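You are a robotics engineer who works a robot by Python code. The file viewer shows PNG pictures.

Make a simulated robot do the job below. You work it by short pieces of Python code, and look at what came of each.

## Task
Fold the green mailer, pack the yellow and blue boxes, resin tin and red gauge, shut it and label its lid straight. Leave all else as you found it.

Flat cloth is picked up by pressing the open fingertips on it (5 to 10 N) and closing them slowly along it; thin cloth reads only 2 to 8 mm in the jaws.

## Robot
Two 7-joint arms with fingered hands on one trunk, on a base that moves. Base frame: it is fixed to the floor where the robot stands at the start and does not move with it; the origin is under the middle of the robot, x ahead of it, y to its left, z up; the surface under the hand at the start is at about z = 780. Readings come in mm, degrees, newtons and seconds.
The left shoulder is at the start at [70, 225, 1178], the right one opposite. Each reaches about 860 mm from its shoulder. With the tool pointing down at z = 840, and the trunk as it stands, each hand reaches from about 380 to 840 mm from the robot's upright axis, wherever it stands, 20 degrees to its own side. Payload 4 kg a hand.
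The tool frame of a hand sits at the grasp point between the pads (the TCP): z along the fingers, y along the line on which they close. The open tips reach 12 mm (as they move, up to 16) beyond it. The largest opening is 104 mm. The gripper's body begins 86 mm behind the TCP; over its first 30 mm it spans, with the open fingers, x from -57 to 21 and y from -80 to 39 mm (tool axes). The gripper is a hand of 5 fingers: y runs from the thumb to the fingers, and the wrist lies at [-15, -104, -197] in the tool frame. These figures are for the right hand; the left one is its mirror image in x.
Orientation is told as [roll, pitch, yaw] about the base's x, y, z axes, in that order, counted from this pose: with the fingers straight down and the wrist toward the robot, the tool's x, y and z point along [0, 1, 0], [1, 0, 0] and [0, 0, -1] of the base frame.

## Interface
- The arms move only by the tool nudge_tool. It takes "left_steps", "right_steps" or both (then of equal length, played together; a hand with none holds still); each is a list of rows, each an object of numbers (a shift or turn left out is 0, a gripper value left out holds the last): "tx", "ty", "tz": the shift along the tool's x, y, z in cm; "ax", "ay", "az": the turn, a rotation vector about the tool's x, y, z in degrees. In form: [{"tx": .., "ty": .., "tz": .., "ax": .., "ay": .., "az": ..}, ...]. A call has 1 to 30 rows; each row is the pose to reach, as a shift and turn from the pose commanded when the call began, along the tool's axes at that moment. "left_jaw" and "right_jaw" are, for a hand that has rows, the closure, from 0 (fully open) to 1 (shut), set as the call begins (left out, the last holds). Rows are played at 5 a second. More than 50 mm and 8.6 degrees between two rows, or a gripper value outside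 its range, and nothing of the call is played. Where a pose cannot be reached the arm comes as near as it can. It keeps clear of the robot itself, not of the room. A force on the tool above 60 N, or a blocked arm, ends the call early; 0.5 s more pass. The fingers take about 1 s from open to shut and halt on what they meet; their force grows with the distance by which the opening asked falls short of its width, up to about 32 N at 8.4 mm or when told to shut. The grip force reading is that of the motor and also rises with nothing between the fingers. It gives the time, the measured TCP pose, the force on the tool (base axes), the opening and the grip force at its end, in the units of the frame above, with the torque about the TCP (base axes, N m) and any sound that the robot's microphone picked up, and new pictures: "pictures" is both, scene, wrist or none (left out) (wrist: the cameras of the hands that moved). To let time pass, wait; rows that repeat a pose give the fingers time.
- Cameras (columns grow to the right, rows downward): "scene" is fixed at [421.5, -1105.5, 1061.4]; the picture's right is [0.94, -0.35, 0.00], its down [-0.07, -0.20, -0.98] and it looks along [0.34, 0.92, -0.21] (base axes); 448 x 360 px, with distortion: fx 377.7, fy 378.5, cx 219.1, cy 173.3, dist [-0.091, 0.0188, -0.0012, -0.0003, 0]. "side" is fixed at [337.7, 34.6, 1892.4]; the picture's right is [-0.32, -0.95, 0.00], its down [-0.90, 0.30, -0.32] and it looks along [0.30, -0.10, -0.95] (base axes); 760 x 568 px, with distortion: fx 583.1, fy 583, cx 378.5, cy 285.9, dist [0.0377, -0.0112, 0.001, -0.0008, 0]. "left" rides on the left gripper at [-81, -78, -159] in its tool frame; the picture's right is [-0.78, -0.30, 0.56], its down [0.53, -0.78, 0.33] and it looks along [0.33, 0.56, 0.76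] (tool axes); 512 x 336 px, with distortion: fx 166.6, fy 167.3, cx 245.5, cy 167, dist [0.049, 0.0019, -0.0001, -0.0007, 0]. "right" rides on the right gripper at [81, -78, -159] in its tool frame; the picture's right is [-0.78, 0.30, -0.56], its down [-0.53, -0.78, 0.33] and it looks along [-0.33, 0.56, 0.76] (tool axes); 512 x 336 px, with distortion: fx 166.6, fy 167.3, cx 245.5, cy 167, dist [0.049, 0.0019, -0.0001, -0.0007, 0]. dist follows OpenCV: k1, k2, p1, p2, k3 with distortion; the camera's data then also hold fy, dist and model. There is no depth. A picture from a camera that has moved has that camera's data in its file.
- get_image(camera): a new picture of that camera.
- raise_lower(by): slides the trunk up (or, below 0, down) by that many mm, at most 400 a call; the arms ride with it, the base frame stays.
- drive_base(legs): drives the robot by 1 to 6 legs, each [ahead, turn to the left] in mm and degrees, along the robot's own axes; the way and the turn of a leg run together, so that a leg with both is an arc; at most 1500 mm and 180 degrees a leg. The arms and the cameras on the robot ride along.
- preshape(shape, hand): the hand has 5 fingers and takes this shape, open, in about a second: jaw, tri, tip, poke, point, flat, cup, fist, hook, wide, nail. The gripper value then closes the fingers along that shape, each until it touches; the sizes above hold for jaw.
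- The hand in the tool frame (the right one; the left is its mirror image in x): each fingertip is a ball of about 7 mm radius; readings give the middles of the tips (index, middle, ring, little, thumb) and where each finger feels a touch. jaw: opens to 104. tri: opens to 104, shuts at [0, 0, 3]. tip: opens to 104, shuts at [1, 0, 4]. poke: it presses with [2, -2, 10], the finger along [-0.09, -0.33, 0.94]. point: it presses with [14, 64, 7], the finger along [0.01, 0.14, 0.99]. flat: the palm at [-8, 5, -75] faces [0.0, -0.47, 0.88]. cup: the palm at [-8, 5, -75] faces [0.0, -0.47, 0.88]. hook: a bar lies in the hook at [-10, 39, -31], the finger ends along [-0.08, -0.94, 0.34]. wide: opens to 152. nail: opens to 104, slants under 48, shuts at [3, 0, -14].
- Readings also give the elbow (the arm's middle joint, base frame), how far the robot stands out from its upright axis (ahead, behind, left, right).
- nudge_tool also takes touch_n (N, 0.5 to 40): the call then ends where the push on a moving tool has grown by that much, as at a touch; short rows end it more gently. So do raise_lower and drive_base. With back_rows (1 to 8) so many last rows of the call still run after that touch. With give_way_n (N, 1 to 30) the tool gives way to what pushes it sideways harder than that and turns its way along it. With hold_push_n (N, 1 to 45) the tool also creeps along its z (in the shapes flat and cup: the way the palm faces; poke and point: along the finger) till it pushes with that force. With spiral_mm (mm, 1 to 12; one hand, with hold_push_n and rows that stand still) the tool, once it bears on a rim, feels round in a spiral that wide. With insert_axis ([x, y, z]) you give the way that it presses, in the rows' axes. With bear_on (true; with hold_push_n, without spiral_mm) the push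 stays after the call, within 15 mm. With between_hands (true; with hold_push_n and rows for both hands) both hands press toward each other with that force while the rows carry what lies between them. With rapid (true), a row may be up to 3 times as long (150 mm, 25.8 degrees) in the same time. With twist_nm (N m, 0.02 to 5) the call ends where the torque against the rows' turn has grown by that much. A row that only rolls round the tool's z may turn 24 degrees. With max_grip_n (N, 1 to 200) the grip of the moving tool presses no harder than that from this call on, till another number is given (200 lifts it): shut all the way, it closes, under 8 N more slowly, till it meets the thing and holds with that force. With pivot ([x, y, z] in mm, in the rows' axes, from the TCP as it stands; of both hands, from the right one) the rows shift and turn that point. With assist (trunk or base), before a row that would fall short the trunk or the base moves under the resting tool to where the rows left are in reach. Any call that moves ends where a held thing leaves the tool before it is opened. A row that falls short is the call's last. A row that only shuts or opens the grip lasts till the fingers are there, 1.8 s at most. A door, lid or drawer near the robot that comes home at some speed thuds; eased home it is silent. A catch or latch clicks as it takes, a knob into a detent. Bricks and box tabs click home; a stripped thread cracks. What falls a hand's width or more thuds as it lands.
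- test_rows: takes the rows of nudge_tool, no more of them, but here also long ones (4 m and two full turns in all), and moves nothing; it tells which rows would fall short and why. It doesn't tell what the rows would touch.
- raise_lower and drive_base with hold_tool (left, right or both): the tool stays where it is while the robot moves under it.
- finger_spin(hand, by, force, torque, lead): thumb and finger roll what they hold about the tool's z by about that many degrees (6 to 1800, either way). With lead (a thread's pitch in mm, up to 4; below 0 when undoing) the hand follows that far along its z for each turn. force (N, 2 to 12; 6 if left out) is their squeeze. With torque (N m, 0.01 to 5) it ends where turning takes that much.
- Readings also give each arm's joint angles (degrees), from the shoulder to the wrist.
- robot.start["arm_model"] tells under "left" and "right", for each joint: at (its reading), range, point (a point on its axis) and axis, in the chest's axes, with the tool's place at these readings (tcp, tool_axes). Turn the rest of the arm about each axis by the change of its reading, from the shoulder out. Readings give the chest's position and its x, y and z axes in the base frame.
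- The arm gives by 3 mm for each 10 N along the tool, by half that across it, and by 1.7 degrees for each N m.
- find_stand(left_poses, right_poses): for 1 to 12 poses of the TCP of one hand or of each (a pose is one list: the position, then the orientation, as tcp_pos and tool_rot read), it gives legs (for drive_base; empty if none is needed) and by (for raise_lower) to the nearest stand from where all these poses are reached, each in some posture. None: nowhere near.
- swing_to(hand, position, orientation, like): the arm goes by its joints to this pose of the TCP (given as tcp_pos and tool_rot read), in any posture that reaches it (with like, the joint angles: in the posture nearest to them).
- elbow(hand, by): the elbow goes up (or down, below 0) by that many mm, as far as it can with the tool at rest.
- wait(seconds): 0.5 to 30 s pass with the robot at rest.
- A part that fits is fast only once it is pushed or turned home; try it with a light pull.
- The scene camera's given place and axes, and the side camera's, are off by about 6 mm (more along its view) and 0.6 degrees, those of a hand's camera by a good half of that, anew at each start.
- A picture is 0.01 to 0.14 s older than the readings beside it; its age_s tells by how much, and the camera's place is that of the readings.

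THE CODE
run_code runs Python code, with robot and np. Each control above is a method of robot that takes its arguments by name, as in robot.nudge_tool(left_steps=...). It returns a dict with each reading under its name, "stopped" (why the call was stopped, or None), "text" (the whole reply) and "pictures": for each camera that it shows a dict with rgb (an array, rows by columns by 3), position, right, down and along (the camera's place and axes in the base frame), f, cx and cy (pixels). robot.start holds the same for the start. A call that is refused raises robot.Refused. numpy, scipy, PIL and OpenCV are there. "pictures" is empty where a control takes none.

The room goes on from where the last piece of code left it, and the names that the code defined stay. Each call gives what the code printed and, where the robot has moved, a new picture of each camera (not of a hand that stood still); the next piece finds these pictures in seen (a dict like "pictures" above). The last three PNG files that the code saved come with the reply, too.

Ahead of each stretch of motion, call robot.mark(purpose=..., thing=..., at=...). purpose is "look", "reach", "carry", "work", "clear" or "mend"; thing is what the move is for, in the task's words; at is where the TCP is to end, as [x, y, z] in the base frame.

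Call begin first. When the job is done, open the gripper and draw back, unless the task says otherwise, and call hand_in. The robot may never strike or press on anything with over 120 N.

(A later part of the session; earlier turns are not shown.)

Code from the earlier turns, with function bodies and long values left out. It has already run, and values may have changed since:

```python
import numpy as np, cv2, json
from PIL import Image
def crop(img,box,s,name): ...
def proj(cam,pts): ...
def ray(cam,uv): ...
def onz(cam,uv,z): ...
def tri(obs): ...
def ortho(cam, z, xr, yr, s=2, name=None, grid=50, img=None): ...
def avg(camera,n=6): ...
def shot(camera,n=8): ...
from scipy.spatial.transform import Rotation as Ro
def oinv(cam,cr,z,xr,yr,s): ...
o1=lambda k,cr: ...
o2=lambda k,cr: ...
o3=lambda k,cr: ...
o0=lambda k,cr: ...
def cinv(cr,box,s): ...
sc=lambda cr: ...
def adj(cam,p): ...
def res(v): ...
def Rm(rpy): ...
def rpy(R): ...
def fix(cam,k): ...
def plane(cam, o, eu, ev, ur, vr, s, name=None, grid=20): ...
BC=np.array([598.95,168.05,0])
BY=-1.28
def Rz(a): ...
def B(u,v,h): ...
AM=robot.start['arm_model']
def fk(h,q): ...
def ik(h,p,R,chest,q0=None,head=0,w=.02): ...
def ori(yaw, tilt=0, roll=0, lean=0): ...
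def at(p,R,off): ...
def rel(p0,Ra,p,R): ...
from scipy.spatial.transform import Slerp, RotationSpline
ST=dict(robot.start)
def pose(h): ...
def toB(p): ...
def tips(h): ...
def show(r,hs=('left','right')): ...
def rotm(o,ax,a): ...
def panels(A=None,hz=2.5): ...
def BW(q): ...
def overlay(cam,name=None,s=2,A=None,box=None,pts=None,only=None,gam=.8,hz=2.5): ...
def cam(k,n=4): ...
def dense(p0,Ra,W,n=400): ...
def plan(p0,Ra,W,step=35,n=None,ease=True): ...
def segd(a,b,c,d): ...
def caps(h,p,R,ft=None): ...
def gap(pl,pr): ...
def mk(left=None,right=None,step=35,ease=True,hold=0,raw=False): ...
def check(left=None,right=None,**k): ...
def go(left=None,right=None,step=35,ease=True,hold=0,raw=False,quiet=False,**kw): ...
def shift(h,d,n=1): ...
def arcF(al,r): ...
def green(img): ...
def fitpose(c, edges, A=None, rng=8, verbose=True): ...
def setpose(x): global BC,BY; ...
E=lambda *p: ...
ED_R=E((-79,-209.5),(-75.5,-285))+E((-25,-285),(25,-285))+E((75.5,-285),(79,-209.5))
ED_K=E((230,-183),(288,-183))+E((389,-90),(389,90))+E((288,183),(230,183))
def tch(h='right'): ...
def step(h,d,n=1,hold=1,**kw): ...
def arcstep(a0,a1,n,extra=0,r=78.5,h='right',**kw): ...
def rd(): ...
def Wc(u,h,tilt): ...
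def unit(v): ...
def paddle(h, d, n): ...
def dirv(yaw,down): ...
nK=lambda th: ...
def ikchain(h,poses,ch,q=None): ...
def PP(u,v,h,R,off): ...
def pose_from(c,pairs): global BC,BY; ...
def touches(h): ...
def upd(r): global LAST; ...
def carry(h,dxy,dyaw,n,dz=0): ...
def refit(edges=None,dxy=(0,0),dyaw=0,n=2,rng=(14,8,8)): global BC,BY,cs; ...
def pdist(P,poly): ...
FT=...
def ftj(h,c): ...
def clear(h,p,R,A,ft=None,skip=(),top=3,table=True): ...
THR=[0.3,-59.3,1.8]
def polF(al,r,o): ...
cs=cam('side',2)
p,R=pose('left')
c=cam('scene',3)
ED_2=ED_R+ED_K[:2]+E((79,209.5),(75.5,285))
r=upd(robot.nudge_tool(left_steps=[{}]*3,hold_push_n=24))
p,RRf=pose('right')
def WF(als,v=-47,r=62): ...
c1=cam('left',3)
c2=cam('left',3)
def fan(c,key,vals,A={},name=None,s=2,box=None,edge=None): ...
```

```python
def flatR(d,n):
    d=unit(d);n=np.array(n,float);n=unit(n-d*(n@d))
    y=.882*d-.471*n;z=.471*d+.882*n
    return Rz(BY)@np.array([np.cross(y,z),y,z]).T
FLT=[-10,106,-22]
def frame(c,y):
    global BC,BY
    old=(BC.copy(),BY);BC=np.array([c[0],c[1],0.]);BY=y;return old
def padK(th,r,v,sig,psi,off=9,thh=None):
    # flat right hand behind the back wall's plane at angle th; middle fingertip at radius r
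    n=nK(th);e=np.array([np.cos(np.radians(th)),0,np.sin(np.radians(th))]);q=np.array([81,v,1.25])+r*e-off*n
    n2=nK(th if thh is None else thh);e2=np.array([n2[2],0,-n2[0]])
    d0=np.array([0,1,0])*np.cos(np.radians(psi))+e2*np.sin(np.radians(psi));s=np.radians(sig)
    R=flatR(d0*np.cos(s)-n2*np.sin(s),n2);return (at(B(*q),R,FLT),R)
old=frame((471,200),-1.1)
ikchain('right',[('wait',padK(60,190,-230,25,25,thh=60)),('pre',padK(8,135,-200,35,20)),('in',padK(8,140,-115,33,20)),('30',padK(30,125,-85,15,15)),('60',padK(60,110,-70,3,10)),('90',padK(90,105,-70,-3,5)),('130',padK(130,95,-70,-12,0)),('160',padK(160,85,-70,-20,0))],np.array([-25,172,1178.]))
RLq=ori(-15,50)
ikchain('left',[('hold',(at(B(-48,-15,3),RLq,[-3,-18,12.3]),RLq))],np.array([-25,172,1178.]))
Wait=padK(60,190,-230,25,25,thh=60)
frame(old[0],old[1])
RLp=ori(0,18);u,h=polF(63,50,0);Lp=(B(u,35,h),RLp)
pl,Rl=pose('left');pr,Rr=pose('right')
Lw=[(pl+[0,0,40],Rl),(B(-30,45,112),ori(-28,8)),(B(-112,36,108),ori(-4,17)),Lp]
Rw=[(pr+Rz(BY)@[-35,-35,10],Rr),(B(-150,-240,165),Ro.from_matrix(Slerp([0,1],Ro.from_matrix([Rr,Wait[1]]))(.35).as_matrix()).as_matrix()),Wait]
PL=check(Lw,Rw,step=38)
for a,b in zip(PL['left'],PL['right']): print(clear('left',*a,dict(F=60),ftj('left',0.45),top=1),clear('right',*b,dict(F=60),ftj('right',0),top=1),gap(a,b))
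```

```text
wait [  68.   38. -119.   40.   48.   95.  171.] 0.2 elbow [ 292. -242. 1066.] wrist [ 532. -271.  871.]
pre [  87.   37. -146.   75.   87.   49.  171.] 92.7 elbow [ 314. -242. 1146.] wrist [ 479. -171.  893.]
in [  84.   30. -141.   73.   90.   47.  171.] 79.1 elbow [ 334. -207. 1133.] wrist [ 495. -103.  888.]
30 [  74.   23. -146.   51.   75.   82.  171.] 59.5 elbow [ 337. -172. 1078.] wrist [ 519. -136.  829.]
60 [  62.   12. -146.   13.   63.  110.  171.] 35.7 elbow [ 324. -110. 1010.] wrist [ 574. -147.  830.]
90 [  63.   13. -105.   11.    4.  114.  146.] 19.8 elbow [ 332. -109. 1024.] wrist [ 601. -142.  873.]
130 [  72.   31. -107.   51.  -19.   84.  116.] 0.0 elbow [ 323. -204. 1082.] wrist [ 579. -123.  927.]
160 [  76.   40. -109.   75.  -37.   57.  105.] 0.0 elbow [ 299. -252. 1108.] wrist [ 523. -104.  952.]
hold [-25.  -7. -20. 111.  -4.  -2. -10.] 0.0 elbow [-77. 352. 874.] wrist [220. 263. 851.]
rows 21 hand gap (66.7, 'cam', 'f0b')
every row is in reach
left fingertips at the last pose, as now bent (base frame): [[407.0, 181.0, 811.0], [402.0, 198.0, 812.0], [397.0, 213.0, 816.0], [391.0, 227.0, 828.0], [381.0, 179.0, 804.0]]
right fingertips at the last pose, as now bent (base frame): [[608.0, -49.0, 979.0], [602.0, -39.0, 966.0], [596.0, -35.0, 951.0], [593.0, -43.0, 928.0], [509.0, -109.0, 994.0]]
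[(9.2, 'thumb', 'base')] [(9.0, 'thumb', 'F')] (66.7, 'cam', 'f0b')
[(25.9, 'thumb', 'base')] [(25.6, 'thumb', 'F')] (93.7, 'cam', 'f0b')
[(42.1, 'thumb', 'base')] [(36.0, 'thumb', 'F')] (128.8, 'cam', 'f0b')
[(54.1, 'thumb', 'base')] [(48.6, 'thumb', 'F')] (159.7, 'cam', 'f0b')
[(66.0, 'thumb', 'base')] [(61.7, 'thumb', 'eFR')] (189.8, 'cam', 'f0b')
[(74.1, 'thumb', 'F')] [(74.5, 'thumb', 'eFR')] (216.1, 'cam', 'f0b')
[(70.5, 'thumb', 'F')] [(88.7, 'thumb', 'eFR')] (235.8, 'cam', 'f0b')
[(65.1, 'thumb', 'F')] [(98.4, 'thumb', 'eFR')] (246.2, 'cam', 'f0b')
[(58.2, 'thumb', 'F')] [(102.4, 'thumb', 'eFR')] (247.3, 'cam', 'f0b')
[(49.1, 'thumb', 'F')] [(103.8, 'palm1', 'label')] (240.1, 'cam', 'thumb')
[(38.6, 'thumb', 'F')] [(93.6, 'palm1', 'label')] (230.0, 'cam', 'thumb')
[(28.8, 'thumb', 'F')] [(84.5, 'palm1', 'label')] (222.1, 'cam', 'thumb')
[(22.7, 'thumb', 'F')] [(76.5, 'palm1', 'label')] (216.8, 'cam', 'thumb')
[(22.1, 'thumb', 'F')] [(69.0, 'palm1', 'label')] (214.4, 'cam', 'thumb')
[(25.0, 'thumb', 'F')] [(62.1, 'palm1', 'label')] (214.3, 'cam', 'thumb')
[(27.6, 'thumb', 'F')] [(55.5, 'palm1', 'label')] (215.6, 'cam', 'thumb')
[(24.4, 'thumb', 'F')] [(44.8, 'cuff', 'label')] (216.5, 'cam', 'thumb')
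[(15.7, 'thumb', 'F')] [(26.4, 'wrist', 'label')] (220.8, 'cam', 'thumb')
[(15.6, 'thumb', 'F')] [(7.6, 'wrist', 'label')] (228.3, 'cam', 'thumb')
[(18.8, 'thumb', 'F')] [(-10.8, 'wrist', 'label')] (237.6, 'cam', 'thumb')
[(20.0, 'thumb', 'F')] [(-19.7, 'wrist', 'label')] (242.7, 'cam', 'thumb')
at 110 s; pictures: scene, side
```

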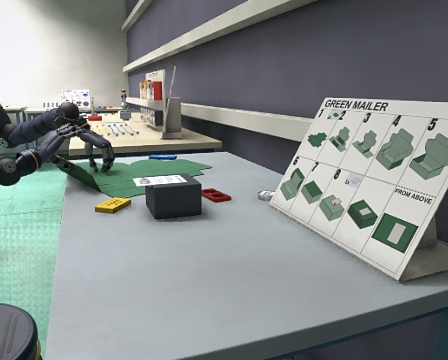

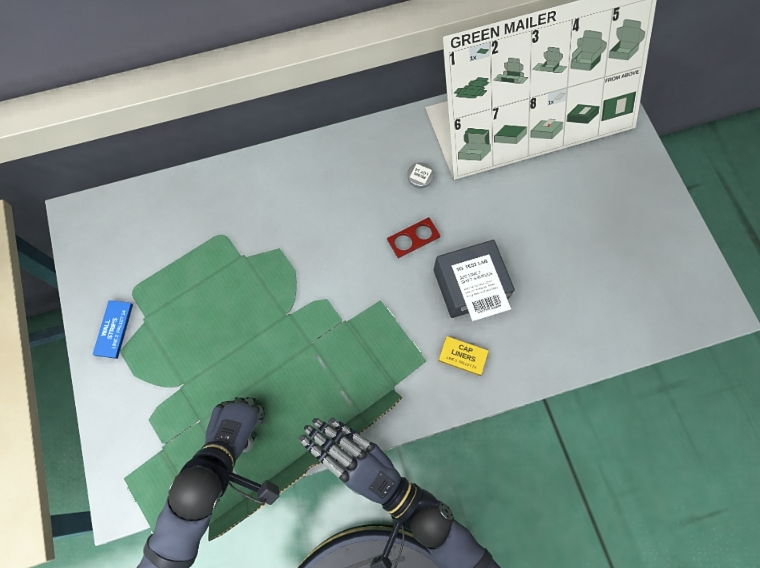

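```python
FT['right']['wide']=[[6,84,-13],[-11,85,-13],[-28,85,-16],[-43,76,-32],[0,-84,-13]]
WM=np.array([-11,85,-13.])
def wideR(d,thh):
    d=unit(d);n=nK(thh);n=unit(n-d*(n@d));y=.707*(d-n);z=.707*(d+n)
    return Rz(BY)@np.array([np.cross(unit(y),unit(z)),unit(y),unit(z)]).T
def padW(th,r,v,yaw,down,thh,off=9):
    n=nK(th);e=np.array([n[2],0,-n[0]]);q=np.array([81,v,1.25])+r*e-off*n
    R=wideR(dirv(yaw,down),thh);return (at(B(*q),R,WM),R)
def gik(h,p,R,ch,n=14,seed=0):
    rg=np.array(AM[h]['range']);rs=np.random.RandomState(seed);out=[]
    for i in range(n):
        q0=np.array([30,25,0,80,0,0,0.])+rs.uniform(-1,1,7)*[30,20,60,30,150,100,160]
        q,e,pts=ik(h,p,R,ch,q0,w=.002)
        if e<1: out.append((q.round(),pts[3].round()))
    return out
old=frame((471,200),-1.1)
SEQ=[('wait',padW(45,200,-215,60,28,55)),('pre',padW(4,140,-205,65,22,10,-12)),('in',padW(4,145,-110,68,20,10,-12)),('30',padW(30,130,-90,72,14,30)),('60',padW(60,120,-85,78,14,58)),('90',padW(90,110,-85,88,18,85)),('130',padW(130,100,-85,92,24,105)),('160',padW(160,92,-85,92,28,115))]
for ch in (np.array([-25,172,1178.]),np.array([25,172,1178.])):
    ikchain('right',SEQ,ch,[30,16,10,65,72,-70,80])
for n,w in SEQ:
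    th={'wait':0,'pre':0,'in':8}.get(n) if n in('wait','pre','in') else int(n)
    print(n,clear('right',*w,dict(F=32,K=th),FT['right']['wide'],top=4))
frame(old[0],old[1])
```

```text
wait [ 43.  19.   1.  62.  76. -86.  49.] 0.0 elbow [ 274. -160.  965.] wrist [ 570. -217. 1038.]
pre [ 45.  14.   8.  36.  81. -80.  75.] 0.0 elbow [ 284. -138.  966.] wrist [ 575. -226.  905.]
in [ 46.   7.   6.  35.  80. -76.  74.] 0.0 elbow [293. -93. 963.] wrist [ 592. -140.  896.]
30 [ 41.   6.   6.  46.  84. -83.  58.] 0.0 elbow [273. -89. 942.] wrist [ 578. -134.  903.]
60 [ 35.   8.   3.  63.  85. -92.  39.] 0.0 elbow [ 247. -101.  921.] wrist [ 555. -137.  943.]
90 [  33.   12.   -2.   71.   86. -101.   17.] 0.0 elbow [ 236. -122.  917.] wrist [ 542. -139.  969.]
130 [  24.   16.   -5.   84.   84. -103.    3.] 0.0 elbow [ 192. -140.  895.] wrist [ 494. -129.  967.]
160 [  19.   17.   -7.   87.   80. -100.   -7.] 0.0 elbow [ 164. -148.  885.] wrist [ 469. -121.  941.]
wait [ 34.  21.   3.  78.  79. -87.  55.] 0.0 elbow [ 281. -173.  933.] wrist [ 570. -217. 1038.]
pre [ 31.  15.   9.  58.  83. -81.  84.] 0.0 elbow [ 277. -141.  917.] wrist [ 575. -226.  905.]
in [ 32.   7.   5.  58.  81. -77.  84.] 0.0 elbow [285. -96. 911.] wrist [ 592. -140.  896.]
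30 [ 29.   7.   5.  65.  86. -83.  65.] 0.0 elbow [271. -93. 901.] wrist [ 578. -134.  903.]
60 [ 25.  10.   2.  78.  88. -91.  44.] 0.0 elbow [ 250. -110.  892.] wrist [ 555. -137.  943.]
90 [  23.   14.   -1.   85.   89. -100.   22.] 0.0 elbow [ 241. -133.  892.] wrist [ 542. -139.  969.]
130 [  15.   18.   -4.   96.   86. -102.    7.] 0.0 elbow [ 197. -152.  880.] wrist [ 494. -129.  967.]
160 [ 10.  19.  -6.  99.  81. -99.  -4.] 0.0 elbow [ 168. -160.  874.] wrist [ 469. -121.  941.]
wait [(106.6, 'palm1', 'dispenser'), (109.2, 'f3b', 'table'), (112.6, 'f3a', 'dispenser'), (114.8, 'f2b', 'table')]
pre [(2.8, 'cuff', 'dispenser'), (6.9, 'cuff', 'label'), (8.4, 'wrist', 'label'), (9.7, 'wrist', 'dispenser')]
in [(-9.1, 'f2b', 'L'), (-7.4, 'f1b', 'L'), (-7.3, 'f3b', 'wR'), (-6.0, 'f0b', 'wR')]
30 [(-9.3, 'f3b', 'wR'), (-9.0, 'f0b', 'wR'), (-9.0, 'f1b', 'L'), (-8.7, 'f2b', 'wR')]
60 [(-9.3, 'f3b', 'wR'), (-8.7, 'f0b', 'L'), (-8.7, 'f1b', 'L'), (-8.7, 'f2b', 'wR')]
90 [(-10.7, 'palm2', 'wR'), (-4.9, 'f2a', 'wR'), (-3.6, 'f1a', 'wR'), (-3.0, 'f3a', 'wR')]
130 [(-7.0, 'thumb0', 'wR'), (-4.5, 'f2b', 'L'), (-0.9, 'f3b', 'K'), (-0.6, 'f3b', 'L')]
160 [(-8.9, 'f2b', 'L'), (-7.5, 'f2b', 'K'), (-7.5, 'f3b', 'K'), (-4.3, 'f3b', 'eKR')]
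at 110 s; pictures: none, as the robot has not moved
```

```python
def fkw(h,q):
    A=np.array(ST['chest axes']).T;c=np.array(ST['chest position']);p,R,pts=fk(h,q);return c+A@p,A@R,pts@A.T+c
old=frame((471,200),-1.1);Wait=padW(50,190,-215,52,28,55);frame(old[0],old[1])
chN=np.array(ST['chest position'])
qw,e,pts=ik('right',*Wait,chN,[43,19,1,62,76,-86,49]);print(qw.round(),e,pts[5].round())
Rw=[(pr+Rz(BY)@[-30,-70,35],Rr)]
q1,e,_=ik('right',*Rw[0],chN,ST['right_joint angles'])
for f in np.linspace(0,1,9):
    p,R,pts=fkw('right',q1+(qw-q1)*f);print(p.round(),clear('right',p,R,dict(F=60),ftj('right',0),top=1),gap(Lp,(p,R)))
PL=check(Lw,Rw,step=32)
print(min(gap(a,b) for a,b in zip(PL['left'],PL['right'])))
```

```text
[ 35.  18.   3.  79.  72. -81.  59.] 0.005619469369009133 [ 525. -198. 1043.]
[413.  40. 920.] [(20.8, 'thumb', 'F')] (38.4, 'cam', 'palm2')
[480.  -9. 904.] [(2.8, 'thumb', 'eFR')] (35.9, 'cam', 'cam')
[533. -50. 886.] [(25.5, 'thumb', 'eFR')] (53.7, 'cam', 'cam')
[572. -77. 871.] [(45.2, 'thumb', 'bR')] (105.8, 'cam', 'cam')
[601. -86. 862.] [(18.2, 'f3a', 'dispenser')] (165.4, 'cam', 'cam')
[620. -78. 865.] [(14.4, 'palm1', 'dispenser')] (204.1, 'cam', 'wrist')
[629. -57. 885.] [(33.6, 'palm1', 'dispenser')] (232.9, 'cam', 'wrist')
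[627. -29. 923.] [(69.6, 'palm1', 'dispenser')] (237.4, 'palm2', 'thumb')
[614.  -3. 979.] [(117.2, 'palm1', 'dispenser')] (239.0, 'palm2', 'thumb')
rows 11 hand gap (38.2, 'cam', 'palm2')
every row is in reach
left fingertips at the last pose, as now bent (base frame): [[407.0, 181.0, 811.0], [402.0, 198.0, 812.0], [397.0, 213.0, 816.0], [391.0, 227.0, 828.0], [382.0, 180.0, 805.0]]
right fingertips at the last pose, as now bent (base frame): [[427.0, 57.0, 973.0], [438.0, 44.0, 975.0], [445.0, 29.0, 976.0], [439.0, 5.0, 980.0], [397.0, 27.0, 864.0]]
(38.2, 'cam', 'palm2')
at 112 s; pictures: scene, left, side
```

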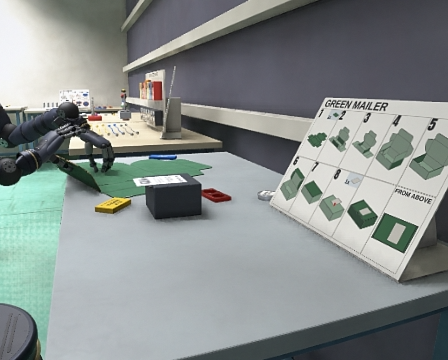

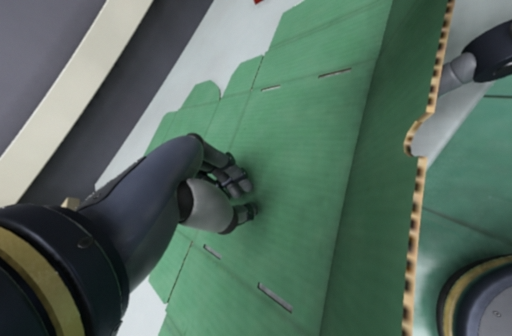

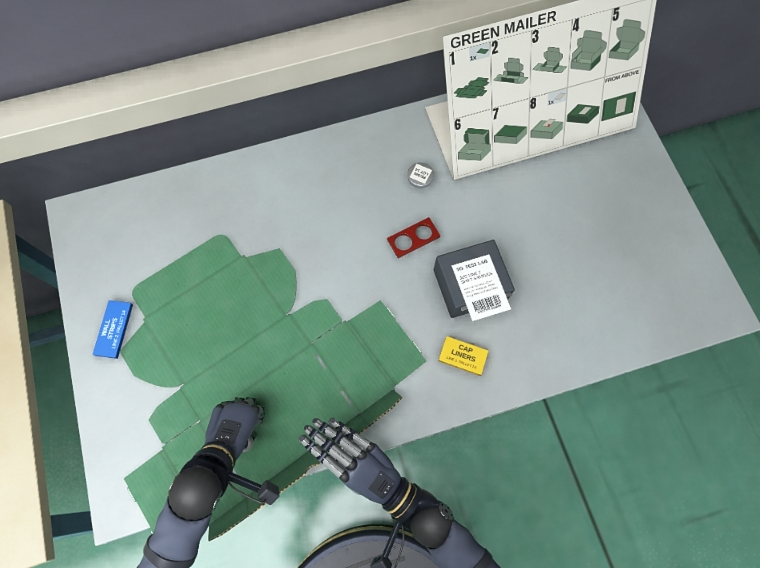

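```python
Rw=[(pr+Rz(BY)@[-22,-45,45],ori(8,52)),(np.array([500,-20,975.]),ori(2,25,28)),Wait]
PL=check(Lw,Rw,step=38)
q=ST['right_joint angles']
for a,b in zip(PL['left'],PL['right']):
    q,e,pts=ik('right',*b,chN,q);print(q.round(),clear('left',*a,dict(F=60),ftj('left',0.45),top=1),clear('right',*b,dict(F=60),ftj('right',0),top=1),gap(a,b)[0])
```

```text
rows 21 hand gap (64.4, 'cam', 'f0b')
every row is in reach
left fingertips at the last pose, as now bent (base frame): [[407.0, 181.0, 811.0], [402.0, 198.0, 812.0], [397.0, 213.0, 816.0], [391.0, 227.0, 828.0], [381.0, 179.0, 804.0]]
right fingertips at the last pose, as now bent (base frame): [[663.0, -1.0, 951.0], [655.0, -2.0, 936.0], [646.0, -7.0, 923.0], [635.0, -27.0, 913.0], [564.0, -1.0, 1013.0]]
[-19.  21. -19. 119. -22.  13.  35.] [(9.2, 'thumb', 'base')] [(1.2, 'thumb', 'F')] 64.4
[-20.  26. -20. 128. -20.  -2.  36.] [(25.9, 'thumb', 'base')] [(15.2, 'thumb', 'F')] 79.7
[-18.  31. -21. 135. -16. -18.  36.] [(42.1, 'thumb', 'base')] [(35.5, 'thumb', 'F')] 94.6
[-16.  32. -20. 140. -12. -30.  37.] [(54.1, 'thumb', 'base')] [(50.6, 'thumb', 'F')] 107.7
[-11.  33. -18. 142.  -6. -42.  38.] [(66.0, 'thumb', 'base')] [(60.7, 'thumb', 'F')] 124.8
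[ -4.  33. -17. 142.  -0. -55.  39.] [(74.1, 'thumb', 'F')] [(69.7, 'thumb', 'F')] 108.5
[  4.  31. -16. 140.   4. -67.  40.] [(70.5, 'thumb', 'F')] [(81.3, 'thumb', 'eFR')] 86.4
[ 12.  29. -16. 137.   7. -77.  41.] [(65.1, 'thumb', 'F')] [(90.6, 'thumb', 'eFR')] 73.1
[ 18.  26. -16. 133.   8. -86.  43.] [(58.2, 'thumb', 'F')] [(97.8, 'thumb', 'eFR')] 74.4
[ 20.  24. -12. 129.  16. -86.  44.] [(49.1, 'thumb', 'F')] [(104.3, 'thumb', 'eFR')] 98.8
[ 22.  23.  -9. 125.  22. -86.  45.] [(38.6, 'thumb', 'F')] [(111.9, 'thumb', 'eFR')] 126.9
[ 24.  21.  -6. 120.  28. -87.  46.] [(28.8, 'thumb', 'F')] [(120.5, 'thumb', 'eFR')] 157.2
[ 25.  20.  -3. 116.  33. -87.  47.] [(22.7, 'thumb', 'F')] [(129.6, 'thumb', 'eFR')] 173.8
[ 27.  18.   0. 111.  38. -87.  47.] [(22.1, 'thumb', 'F')] [(139.1, 'thumb', 'eFR')] 178.6
[ 29.  17.   2. 106.  43. -88.  48.] [(25.0, 'thumb', 'F')] [(140.7, 'f3a', 'dispenser')] 186.0
[ 30.  16.   5. 100.  46. -88.  49.] [(27.6, 'thumb', 'F')] [(134.5, 'f3a', 'dispenser')] 194.5
[ 32.  14.   7.  95.  50. -89.  50.] [(24.4, 'thumb', 'F')] [(129.6, 'palm1', 'dispenser')] 202.9
[ 33.  13.   9.  90.  53. -89.  51.] [(15.7, 'thumb', 'F')] [(122.8, 'palm1', 'dispenser')] 212.4
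[ 34.  11.  11.  85.  57. -89.  53.] [(15.6, 'thumb', 'F')] [(118.1, 'palm1', 'dispenser')] 222.8
[ 36.  10.  13.  81.  59. -89.  54.] [(18.8, 'thumb', 'F')] [(116.1, 'palm1', 'dispenser')] 233.3
[ 36.   9.  14.  79.  61. -89.  55.] [(20.0, 'thumb', 'F')] [(116.3, 'palm1', 'dispenser')] 238.4
at 114 s; pictures: scene, side
```

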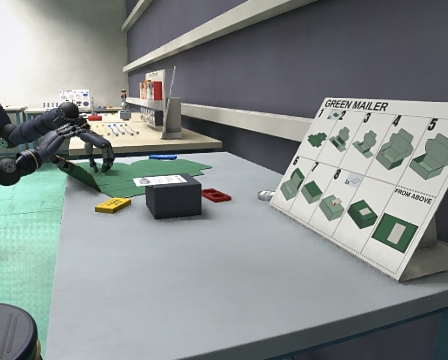

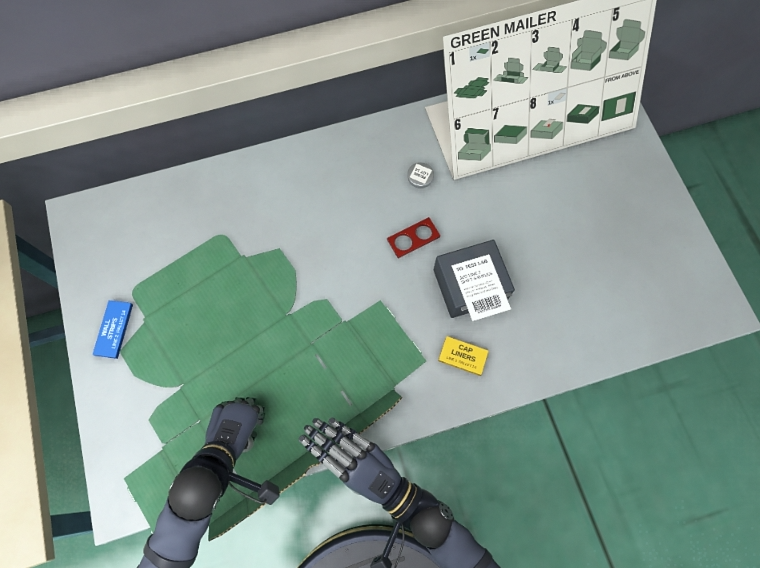

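```python
Lw2=[(p+[0,0,7],R) for p,R in Lw]
robot.mark(purpose='reach',thing='green mailer front wall',at=list(Lp[0]))
go(Lw2,Rw,step=38,left_jaw=0.4)
refit(edges=ED_2,rng=(14,8,8))
fan(cam('left',3),'F',range(40,81,10),name='a.png',edge=('F',2,3))
overlay(cs,'b.png',2.4,box=(60,190,560,568),A=dict(F=58))
```

```text
t 119.7 stopped: None
  > left joints allow a turn about the tool's z of: [310.0, -30.0]
  > right joints allow a turn about the tool's z of: [80.0, -100.0]
  left tcpB [-105.6   37.8   37. ] rot [0.5, -17.8, 17.0] F [0.8, -0.6, -1.2] w 62.0 g 0.1 q [12, 6, -62, 116, -41, -101, 66] elb [125, 414, 859]
     indexB [-68.   31.6  45.1] thumbB [-142.    38.6   22.2]
  right tcpB [  48.6 -207.3  197.8] rot [83.8, 34.7, -1.6] F [1.1, 0.2, 0.2] w 97.0 g 0.0 q [35, 12, 11, 79, 65, -87, 56] elb [245, -129, 928]
     indexB [  96.9 -219.8  169.8] thumbB [   2.4 -190.6  232.7]
du,dv [0.09 0.12] dyaw -0.01 n 48 rms 0.25
du,dv [0. 0.] dyaw -0.0 n 48 rms 0.25
pose [503.9 179.7   0. ] 17.42 table edge u -79.4 -143.0
at 120 s; pictures: scene, right, left, side, a.png, b.png
```

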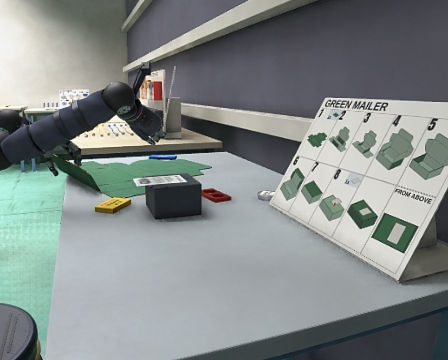

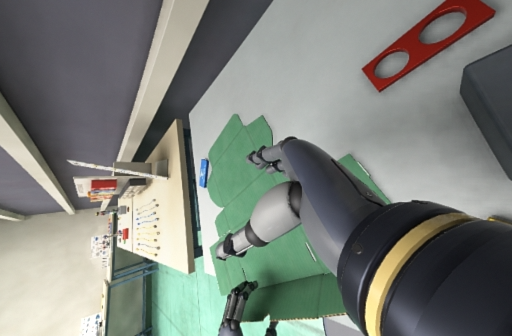

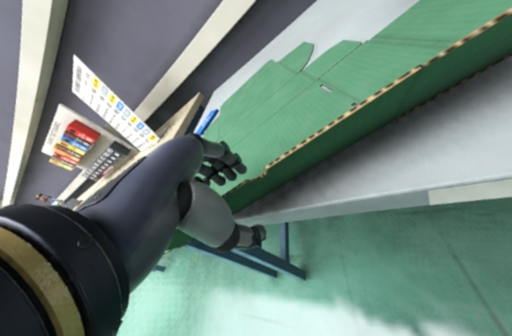

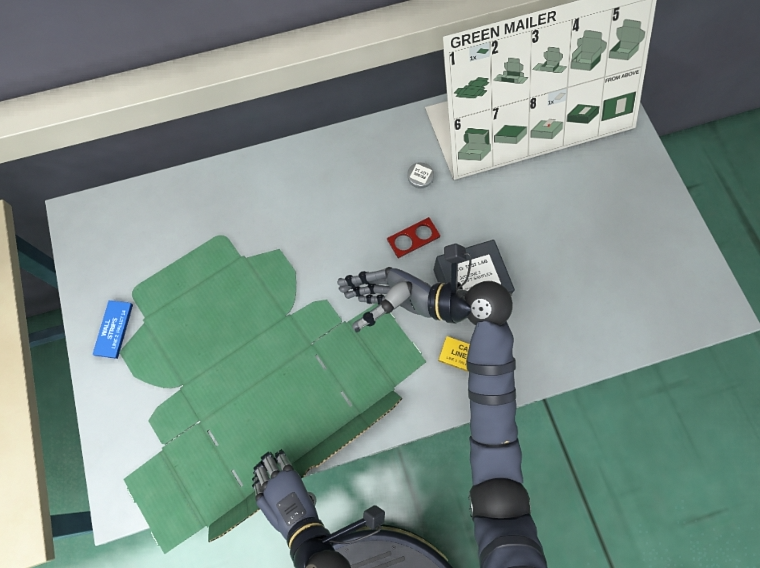

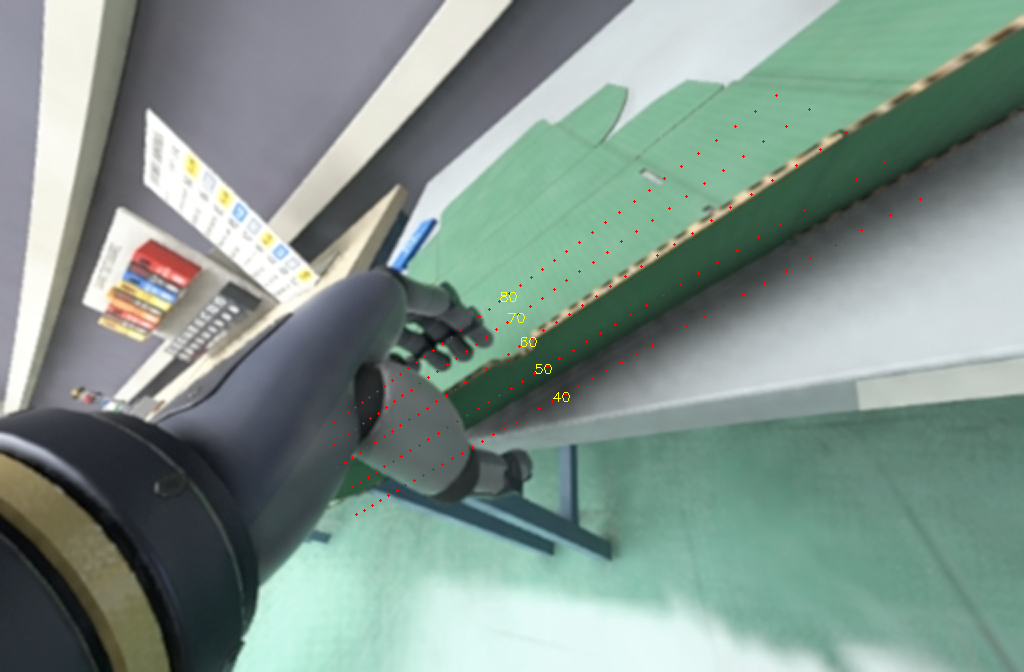

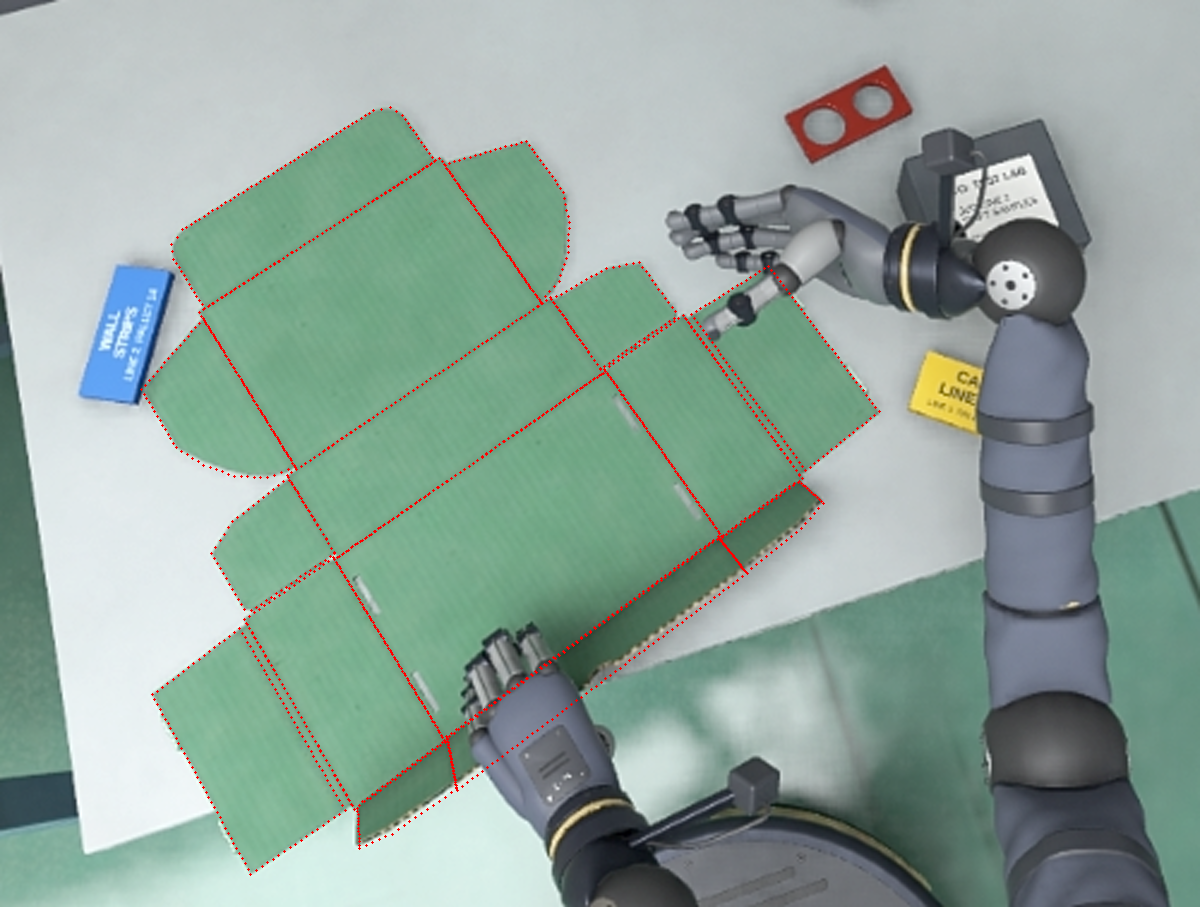

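```python
RLp=ori(0,22);u,h=polF(62,49,0)
robot.mark(purpose='reach',thing='green mailer front wall',at=list(B(u,36,h)))
go(left=[(B(u,36,h),RLp)],raw=True,hold=4,left_jaw=1,max_grip_n=20);print(touches('left'))
refit(edges=ED_2,rng=(8,8))
W=carry('left',(436-BC[0],200-BC[1]),-1.1-BY,9)
PL,rows=mk(left=W,raw=True);print(robot.test_rows(**rows)['text'])
```

```text
t 121.7 stopped: None
  > left joints allow a turn about the tool's z of: [320.0, -30.0]
  left tcpB [-105.1   34.8   45.6] rot [0.1, -21.7, 17.6] F [-0.4, -0.3, 0.1] w 28.2 g 0.0 q [12, 6, -64, 116, -45, -100, 67] elb [125, 414, 859]
     indexB [-85.2  27.9  49.1] thumbB [-125.8   34.7   33.9]
[]
du,dv [-0.  0.] dyaw -0.0 n 48 rms 0.26
du,dv [ 0. -0.] dyaw -0.0 n 48 rms 0.26
pose [503.9 179.7   0. ] 17.41 table edge u -79.4 -143.0
every row is in reach
left fingertips at the last pose, as now bent (base frame): [[348.0, 231.0, 828.0], [346.0, 248.0, 827.0], [344.0, 264.0, 830.0], [344.0, 280.0, 843.0], [316.0, 238.0, 816.0]]
at 122 s; pictures: scene, left, side
```

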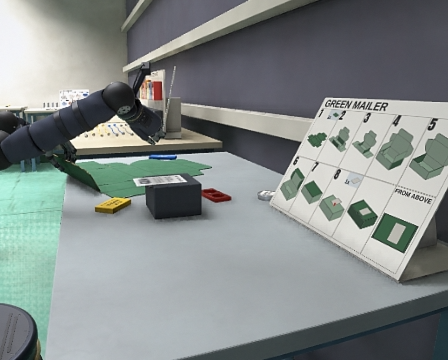

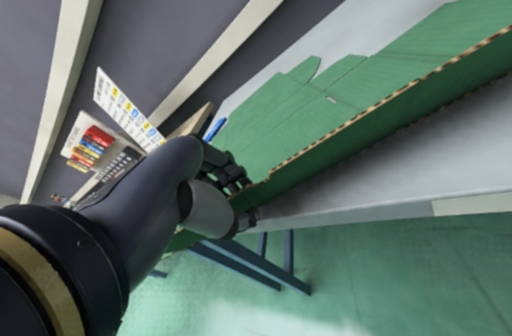

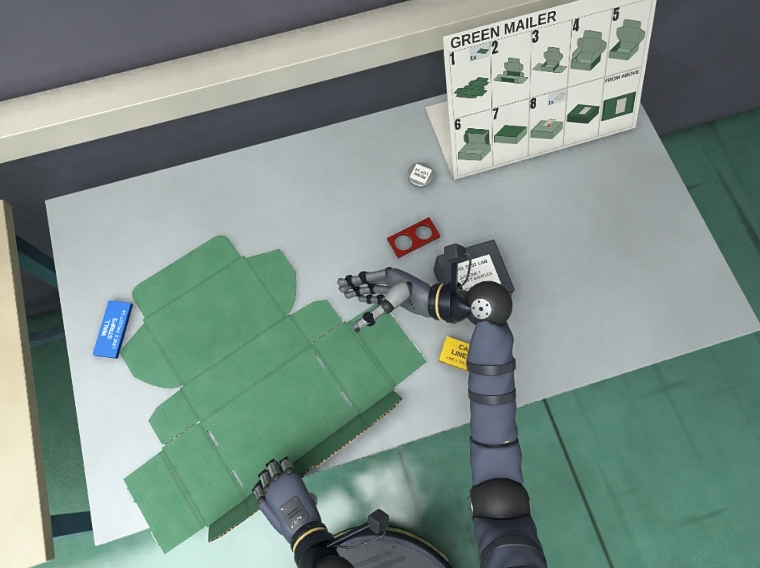

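```python
r=upd(robot.nudge_tool(left_steps=[{}],left_jaw=1));show(r,('left',));print(touches('left'))
refit(edges=ED_2,rng=(8,8))
```

```text
t 124.2 stopped: None
  > left_touch: [[-5.5, -1.6, 3.3], [11.7, -0.7, 4.3], [26.8, -1.9, 1.4], [41.3, -3.7, -10.6], [-0.1, -3.9, 2.4]]
  > left joints allow a turn about the tool's z of: [320.0, -30.0]
  left tcpB [-104.9   34.7   45.5] rot [0.2, -21.9, 17.4] F [-0.4, -0.1, -1.0] w 0.3 g 20.3 q [12, 6, -64, 116, -45, -100, 67] elb [124, 416, 856]
     indexB [-99.8  29.6  44.1] thumbB [-111.9   34.5   39.2]
[(0, [-105.1, 29.2, 41.8]), (1, [-104.0, 46.4, 41.3]), (2, [-106.2, 61.5, 43.6]), (3, [-112.3, 76.0, 54.1]), (4, [-107.6, 34.6, 41.8])]
du,dv [1.92 2.58] dyaw 1.63 n 27 rms 0.46
du,dv [-0.12  0.63] dyaw 0.26 n 54 rms 0.89
pose [504.6 183.2   0. ] 19.3 table edge u -77.3 -147.2
at 124 s; pictures: scene, left, side
```

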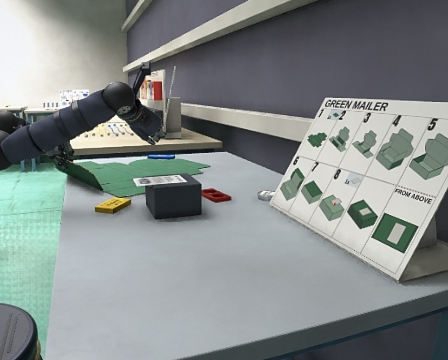

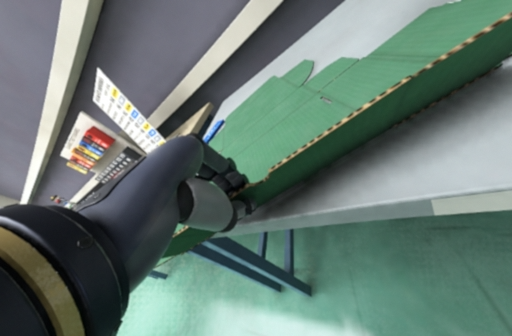

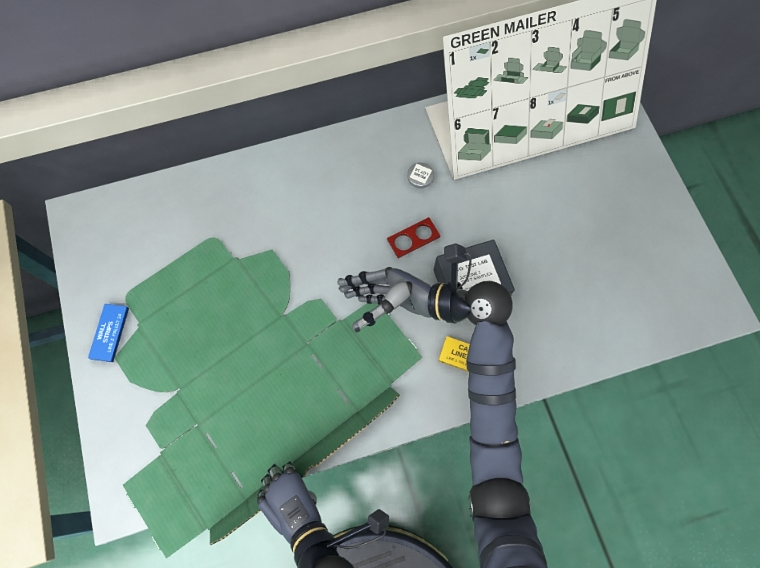

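```python
d=(435-BC[0],200-BC[1]);dy=-1.6-BY
W=carry('left',d,dy,9);W=[(pose('left')[0]*.5+W[0][0]*.5,Ro.from_matrix([pose('left')[1],W[0][1]]).mean().as_matrix())]+W
robot.mark(purpose='carry',thing='green mailer',at=list(W[-1][0]))
go(left=W,raw=True);print(touches('left'))
ED_3=ED_K+E((79,209.5),(75.5,285))+E((25,285),(-25,285))+E((141,200),(89,200))+E((75.5,-285),(79,-209.5))+E((-25,-285),(25,-285))
refit(edges=ED_3,dxy=d,dyaw=dy,rng=(20,14,8,8))
overlay(cs,'b.png',2.4,box=(60,190,560,568),A=dict(F=62))
```

```text
t 126.6 stopped: None
  > left_touch: [[-6.0, 0.7, 2.7], [11.3, -2.1, 4.6], [25.7, -6.2, -0.3], -, [1.3, -3.4, 1.5]]
  > left joints allow a turn about the tool's z of: [330.0, -70.0]
  left tcpB [-147.2  110.1   44.4] rot [0.0, -22.1, -3.3] F [0.8, 0.2, 1.5] w 0.3 g 19.7 q [6, 31, -68, 137, -37, -85, 65] elb [82, 550, 888]
     indexB [-143.5  102.9   43.5] thumbB [-153.2  112.4   39.7]
[(0, [-148.0, 103.9, 42.2]), (1, [-143.1, 120.6, 39.3]), (2, [-142.7, 136.1, 42.3]), (4, [-149.1, 112.3, 41.7])]
du,dv [ 2.99 -1.38] dyaw 0.69 n 12 rms 2.31
du,dv [0.34 0.32] dyaw -0.07 n 12 rms 1.63
pose [447.  215.2   0. ] -5.89 table edge u -59.1 -42.6
at 127 s; pictures: scene, left, side, b.png
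```

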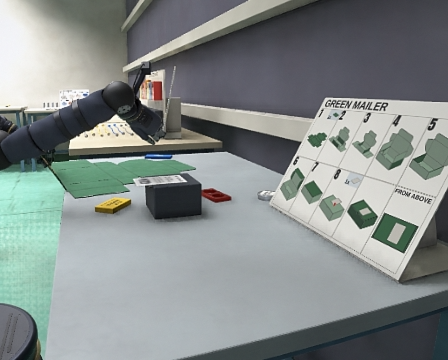

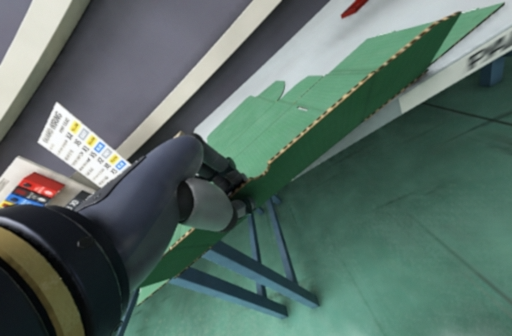

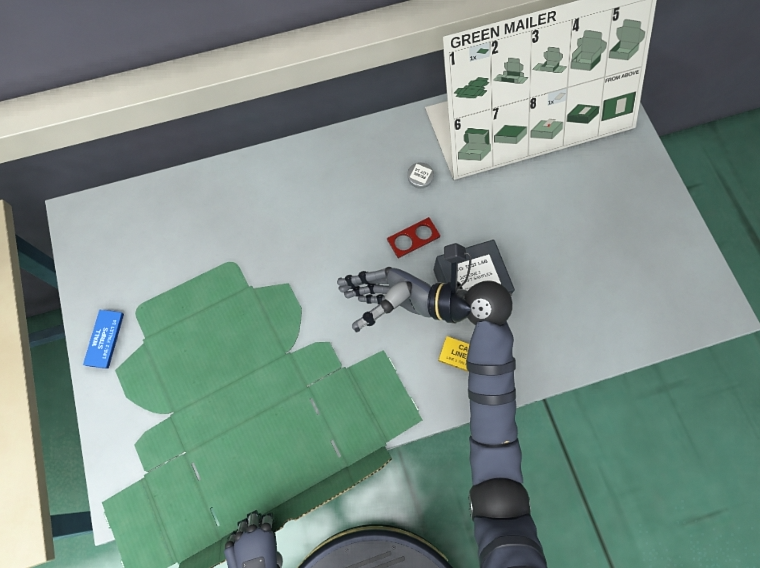

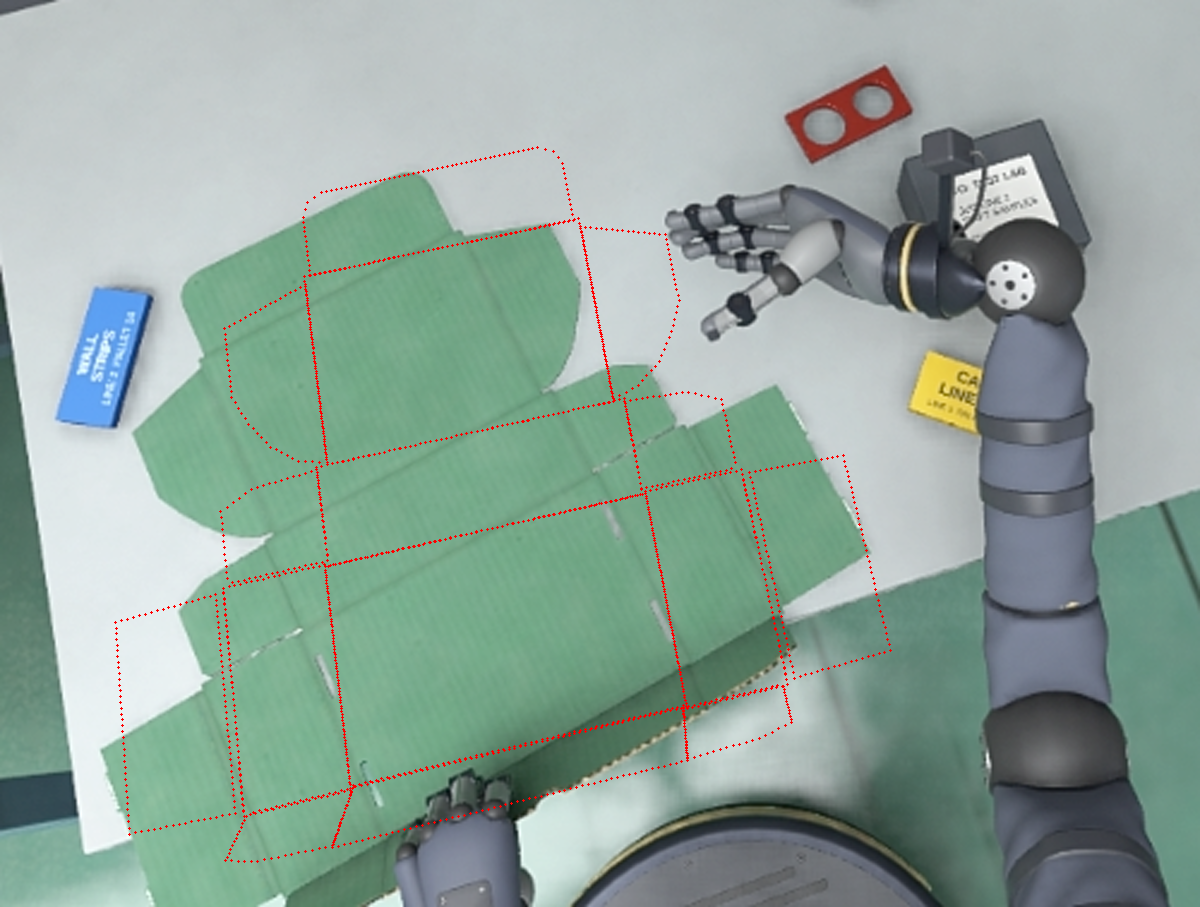

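```python
def coarse(c,A=None,names=None,dxy=40,dyaw=16):
    global BC,BY
    im=ortho(c,782,(380,1000),(-200,540),.5,grid=0).astype(float)
    g=green(im);tab=(np.abs(g)<9)&(im.mean(2)>135);gr=g>22
    M=gr.astype(np.float32)-tab.astype(np.float32)
    PN=panels(A);names=names or list(PN)
    def sc(x):
        m=np.zeros(M.shape,np.uint8)
        for n in names:
            q=PN[n][:,:2]@Rz(x[2])[:2,:2].T+x[:2]
            cv2.fillPoly(m,[np.round(np.c_[(540-q[:,1])*.5,(1000-q[:,0])*.5]*16).astype(np.int32)],1,shift=4)
        return -(M*m).sum()
    x=np.r_[BC[:2],BY]
    for st_ in (16,8,4,2,1):
        imp=True
        while imp:
            cand=[x+np.array([a,b,c_*.25])*st_ for a in(-1,0,1) for b in(-1,0,1) for c_ in(-1,0,1)]
            s=[sc(y) for y in cand];k=int(np.argmin(s));imp=s[k]<s[13];x=cand[k] if imp else x
    BC=np.r_[x[:2],0];BY=x[2];print('coarse',x)
FLAT=['base','K','L','T','eKR','eKL','sR','sL','aR','aL','bR','bL','wR','wL']
coarse(cs,names=FLAT);refit(edges=ED_3,rng=(8,8))
p,R=pose('left')
W=[(p,Rz(-a)@R) for a in (3,8,13,16)]
robot.mark(purpose='carry',thing='green mailer',at=list(p))
go(left=W,raw=True,hold=1);print(touches('left'))
cs=cam('side',2);coarse(cs,names=FLAT);refit(edges=ED_3,rng=(8,8))
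overlay(cs,'b.png',2.4,box=(60,190,560,568),A=dict(F=62))
```

```text
coarse [439.99557561 224.24980654  10.10530191]
du,dv [-0.26 -1.09] dyaw 0.01 n 66 rms 0.23
du,dv [ 0.01 -0.03] dyaw -0.0 n 66 rms 0.24
pose [440.  223.1   0. ] 10.11 table edge u -38.3 -77.4
t 130.1 stopped: None
  > left_touch: [[-4.8, 3.7, 3.8], [10.2, -2.7, 4.1], -, -, [1.9, -2.6, 1.5]]
  > left joints allow a turn about the tool's z of: [290.0, -90.0]
  left tcpB [-104.9   34.7   45.1] rot [-0.3, -22.0, -19.2] F [0.2, 0.0, 0.3] w 0.3 g 20.2 q [10, 43, -68, 139, -25, -69, 63] elb [99, 605, 932]
     indexB [-99.3  28.2  44.1] thumbB [-110.6   37.6   40.4]
[(0, [-103.0, 28.1, 43.0]), (1, [-100.7, 44.0, 40.2]), (4, [-105.6, 37.2, 42.7])]
coarse [439.95048667 219.09817367   7.36397588]
du,dv [-0.29 -0.72] dyaw -0.04 n 69 rms 0.23
du,dv [-0.03 -0.04] dyaw -0.0 n 69 rms 0.24
pose [439.7 218.3   0. ] 7.32 table edge u -40.0 -69.5
at 130 s; pictures: scene, left, side, b.png
```

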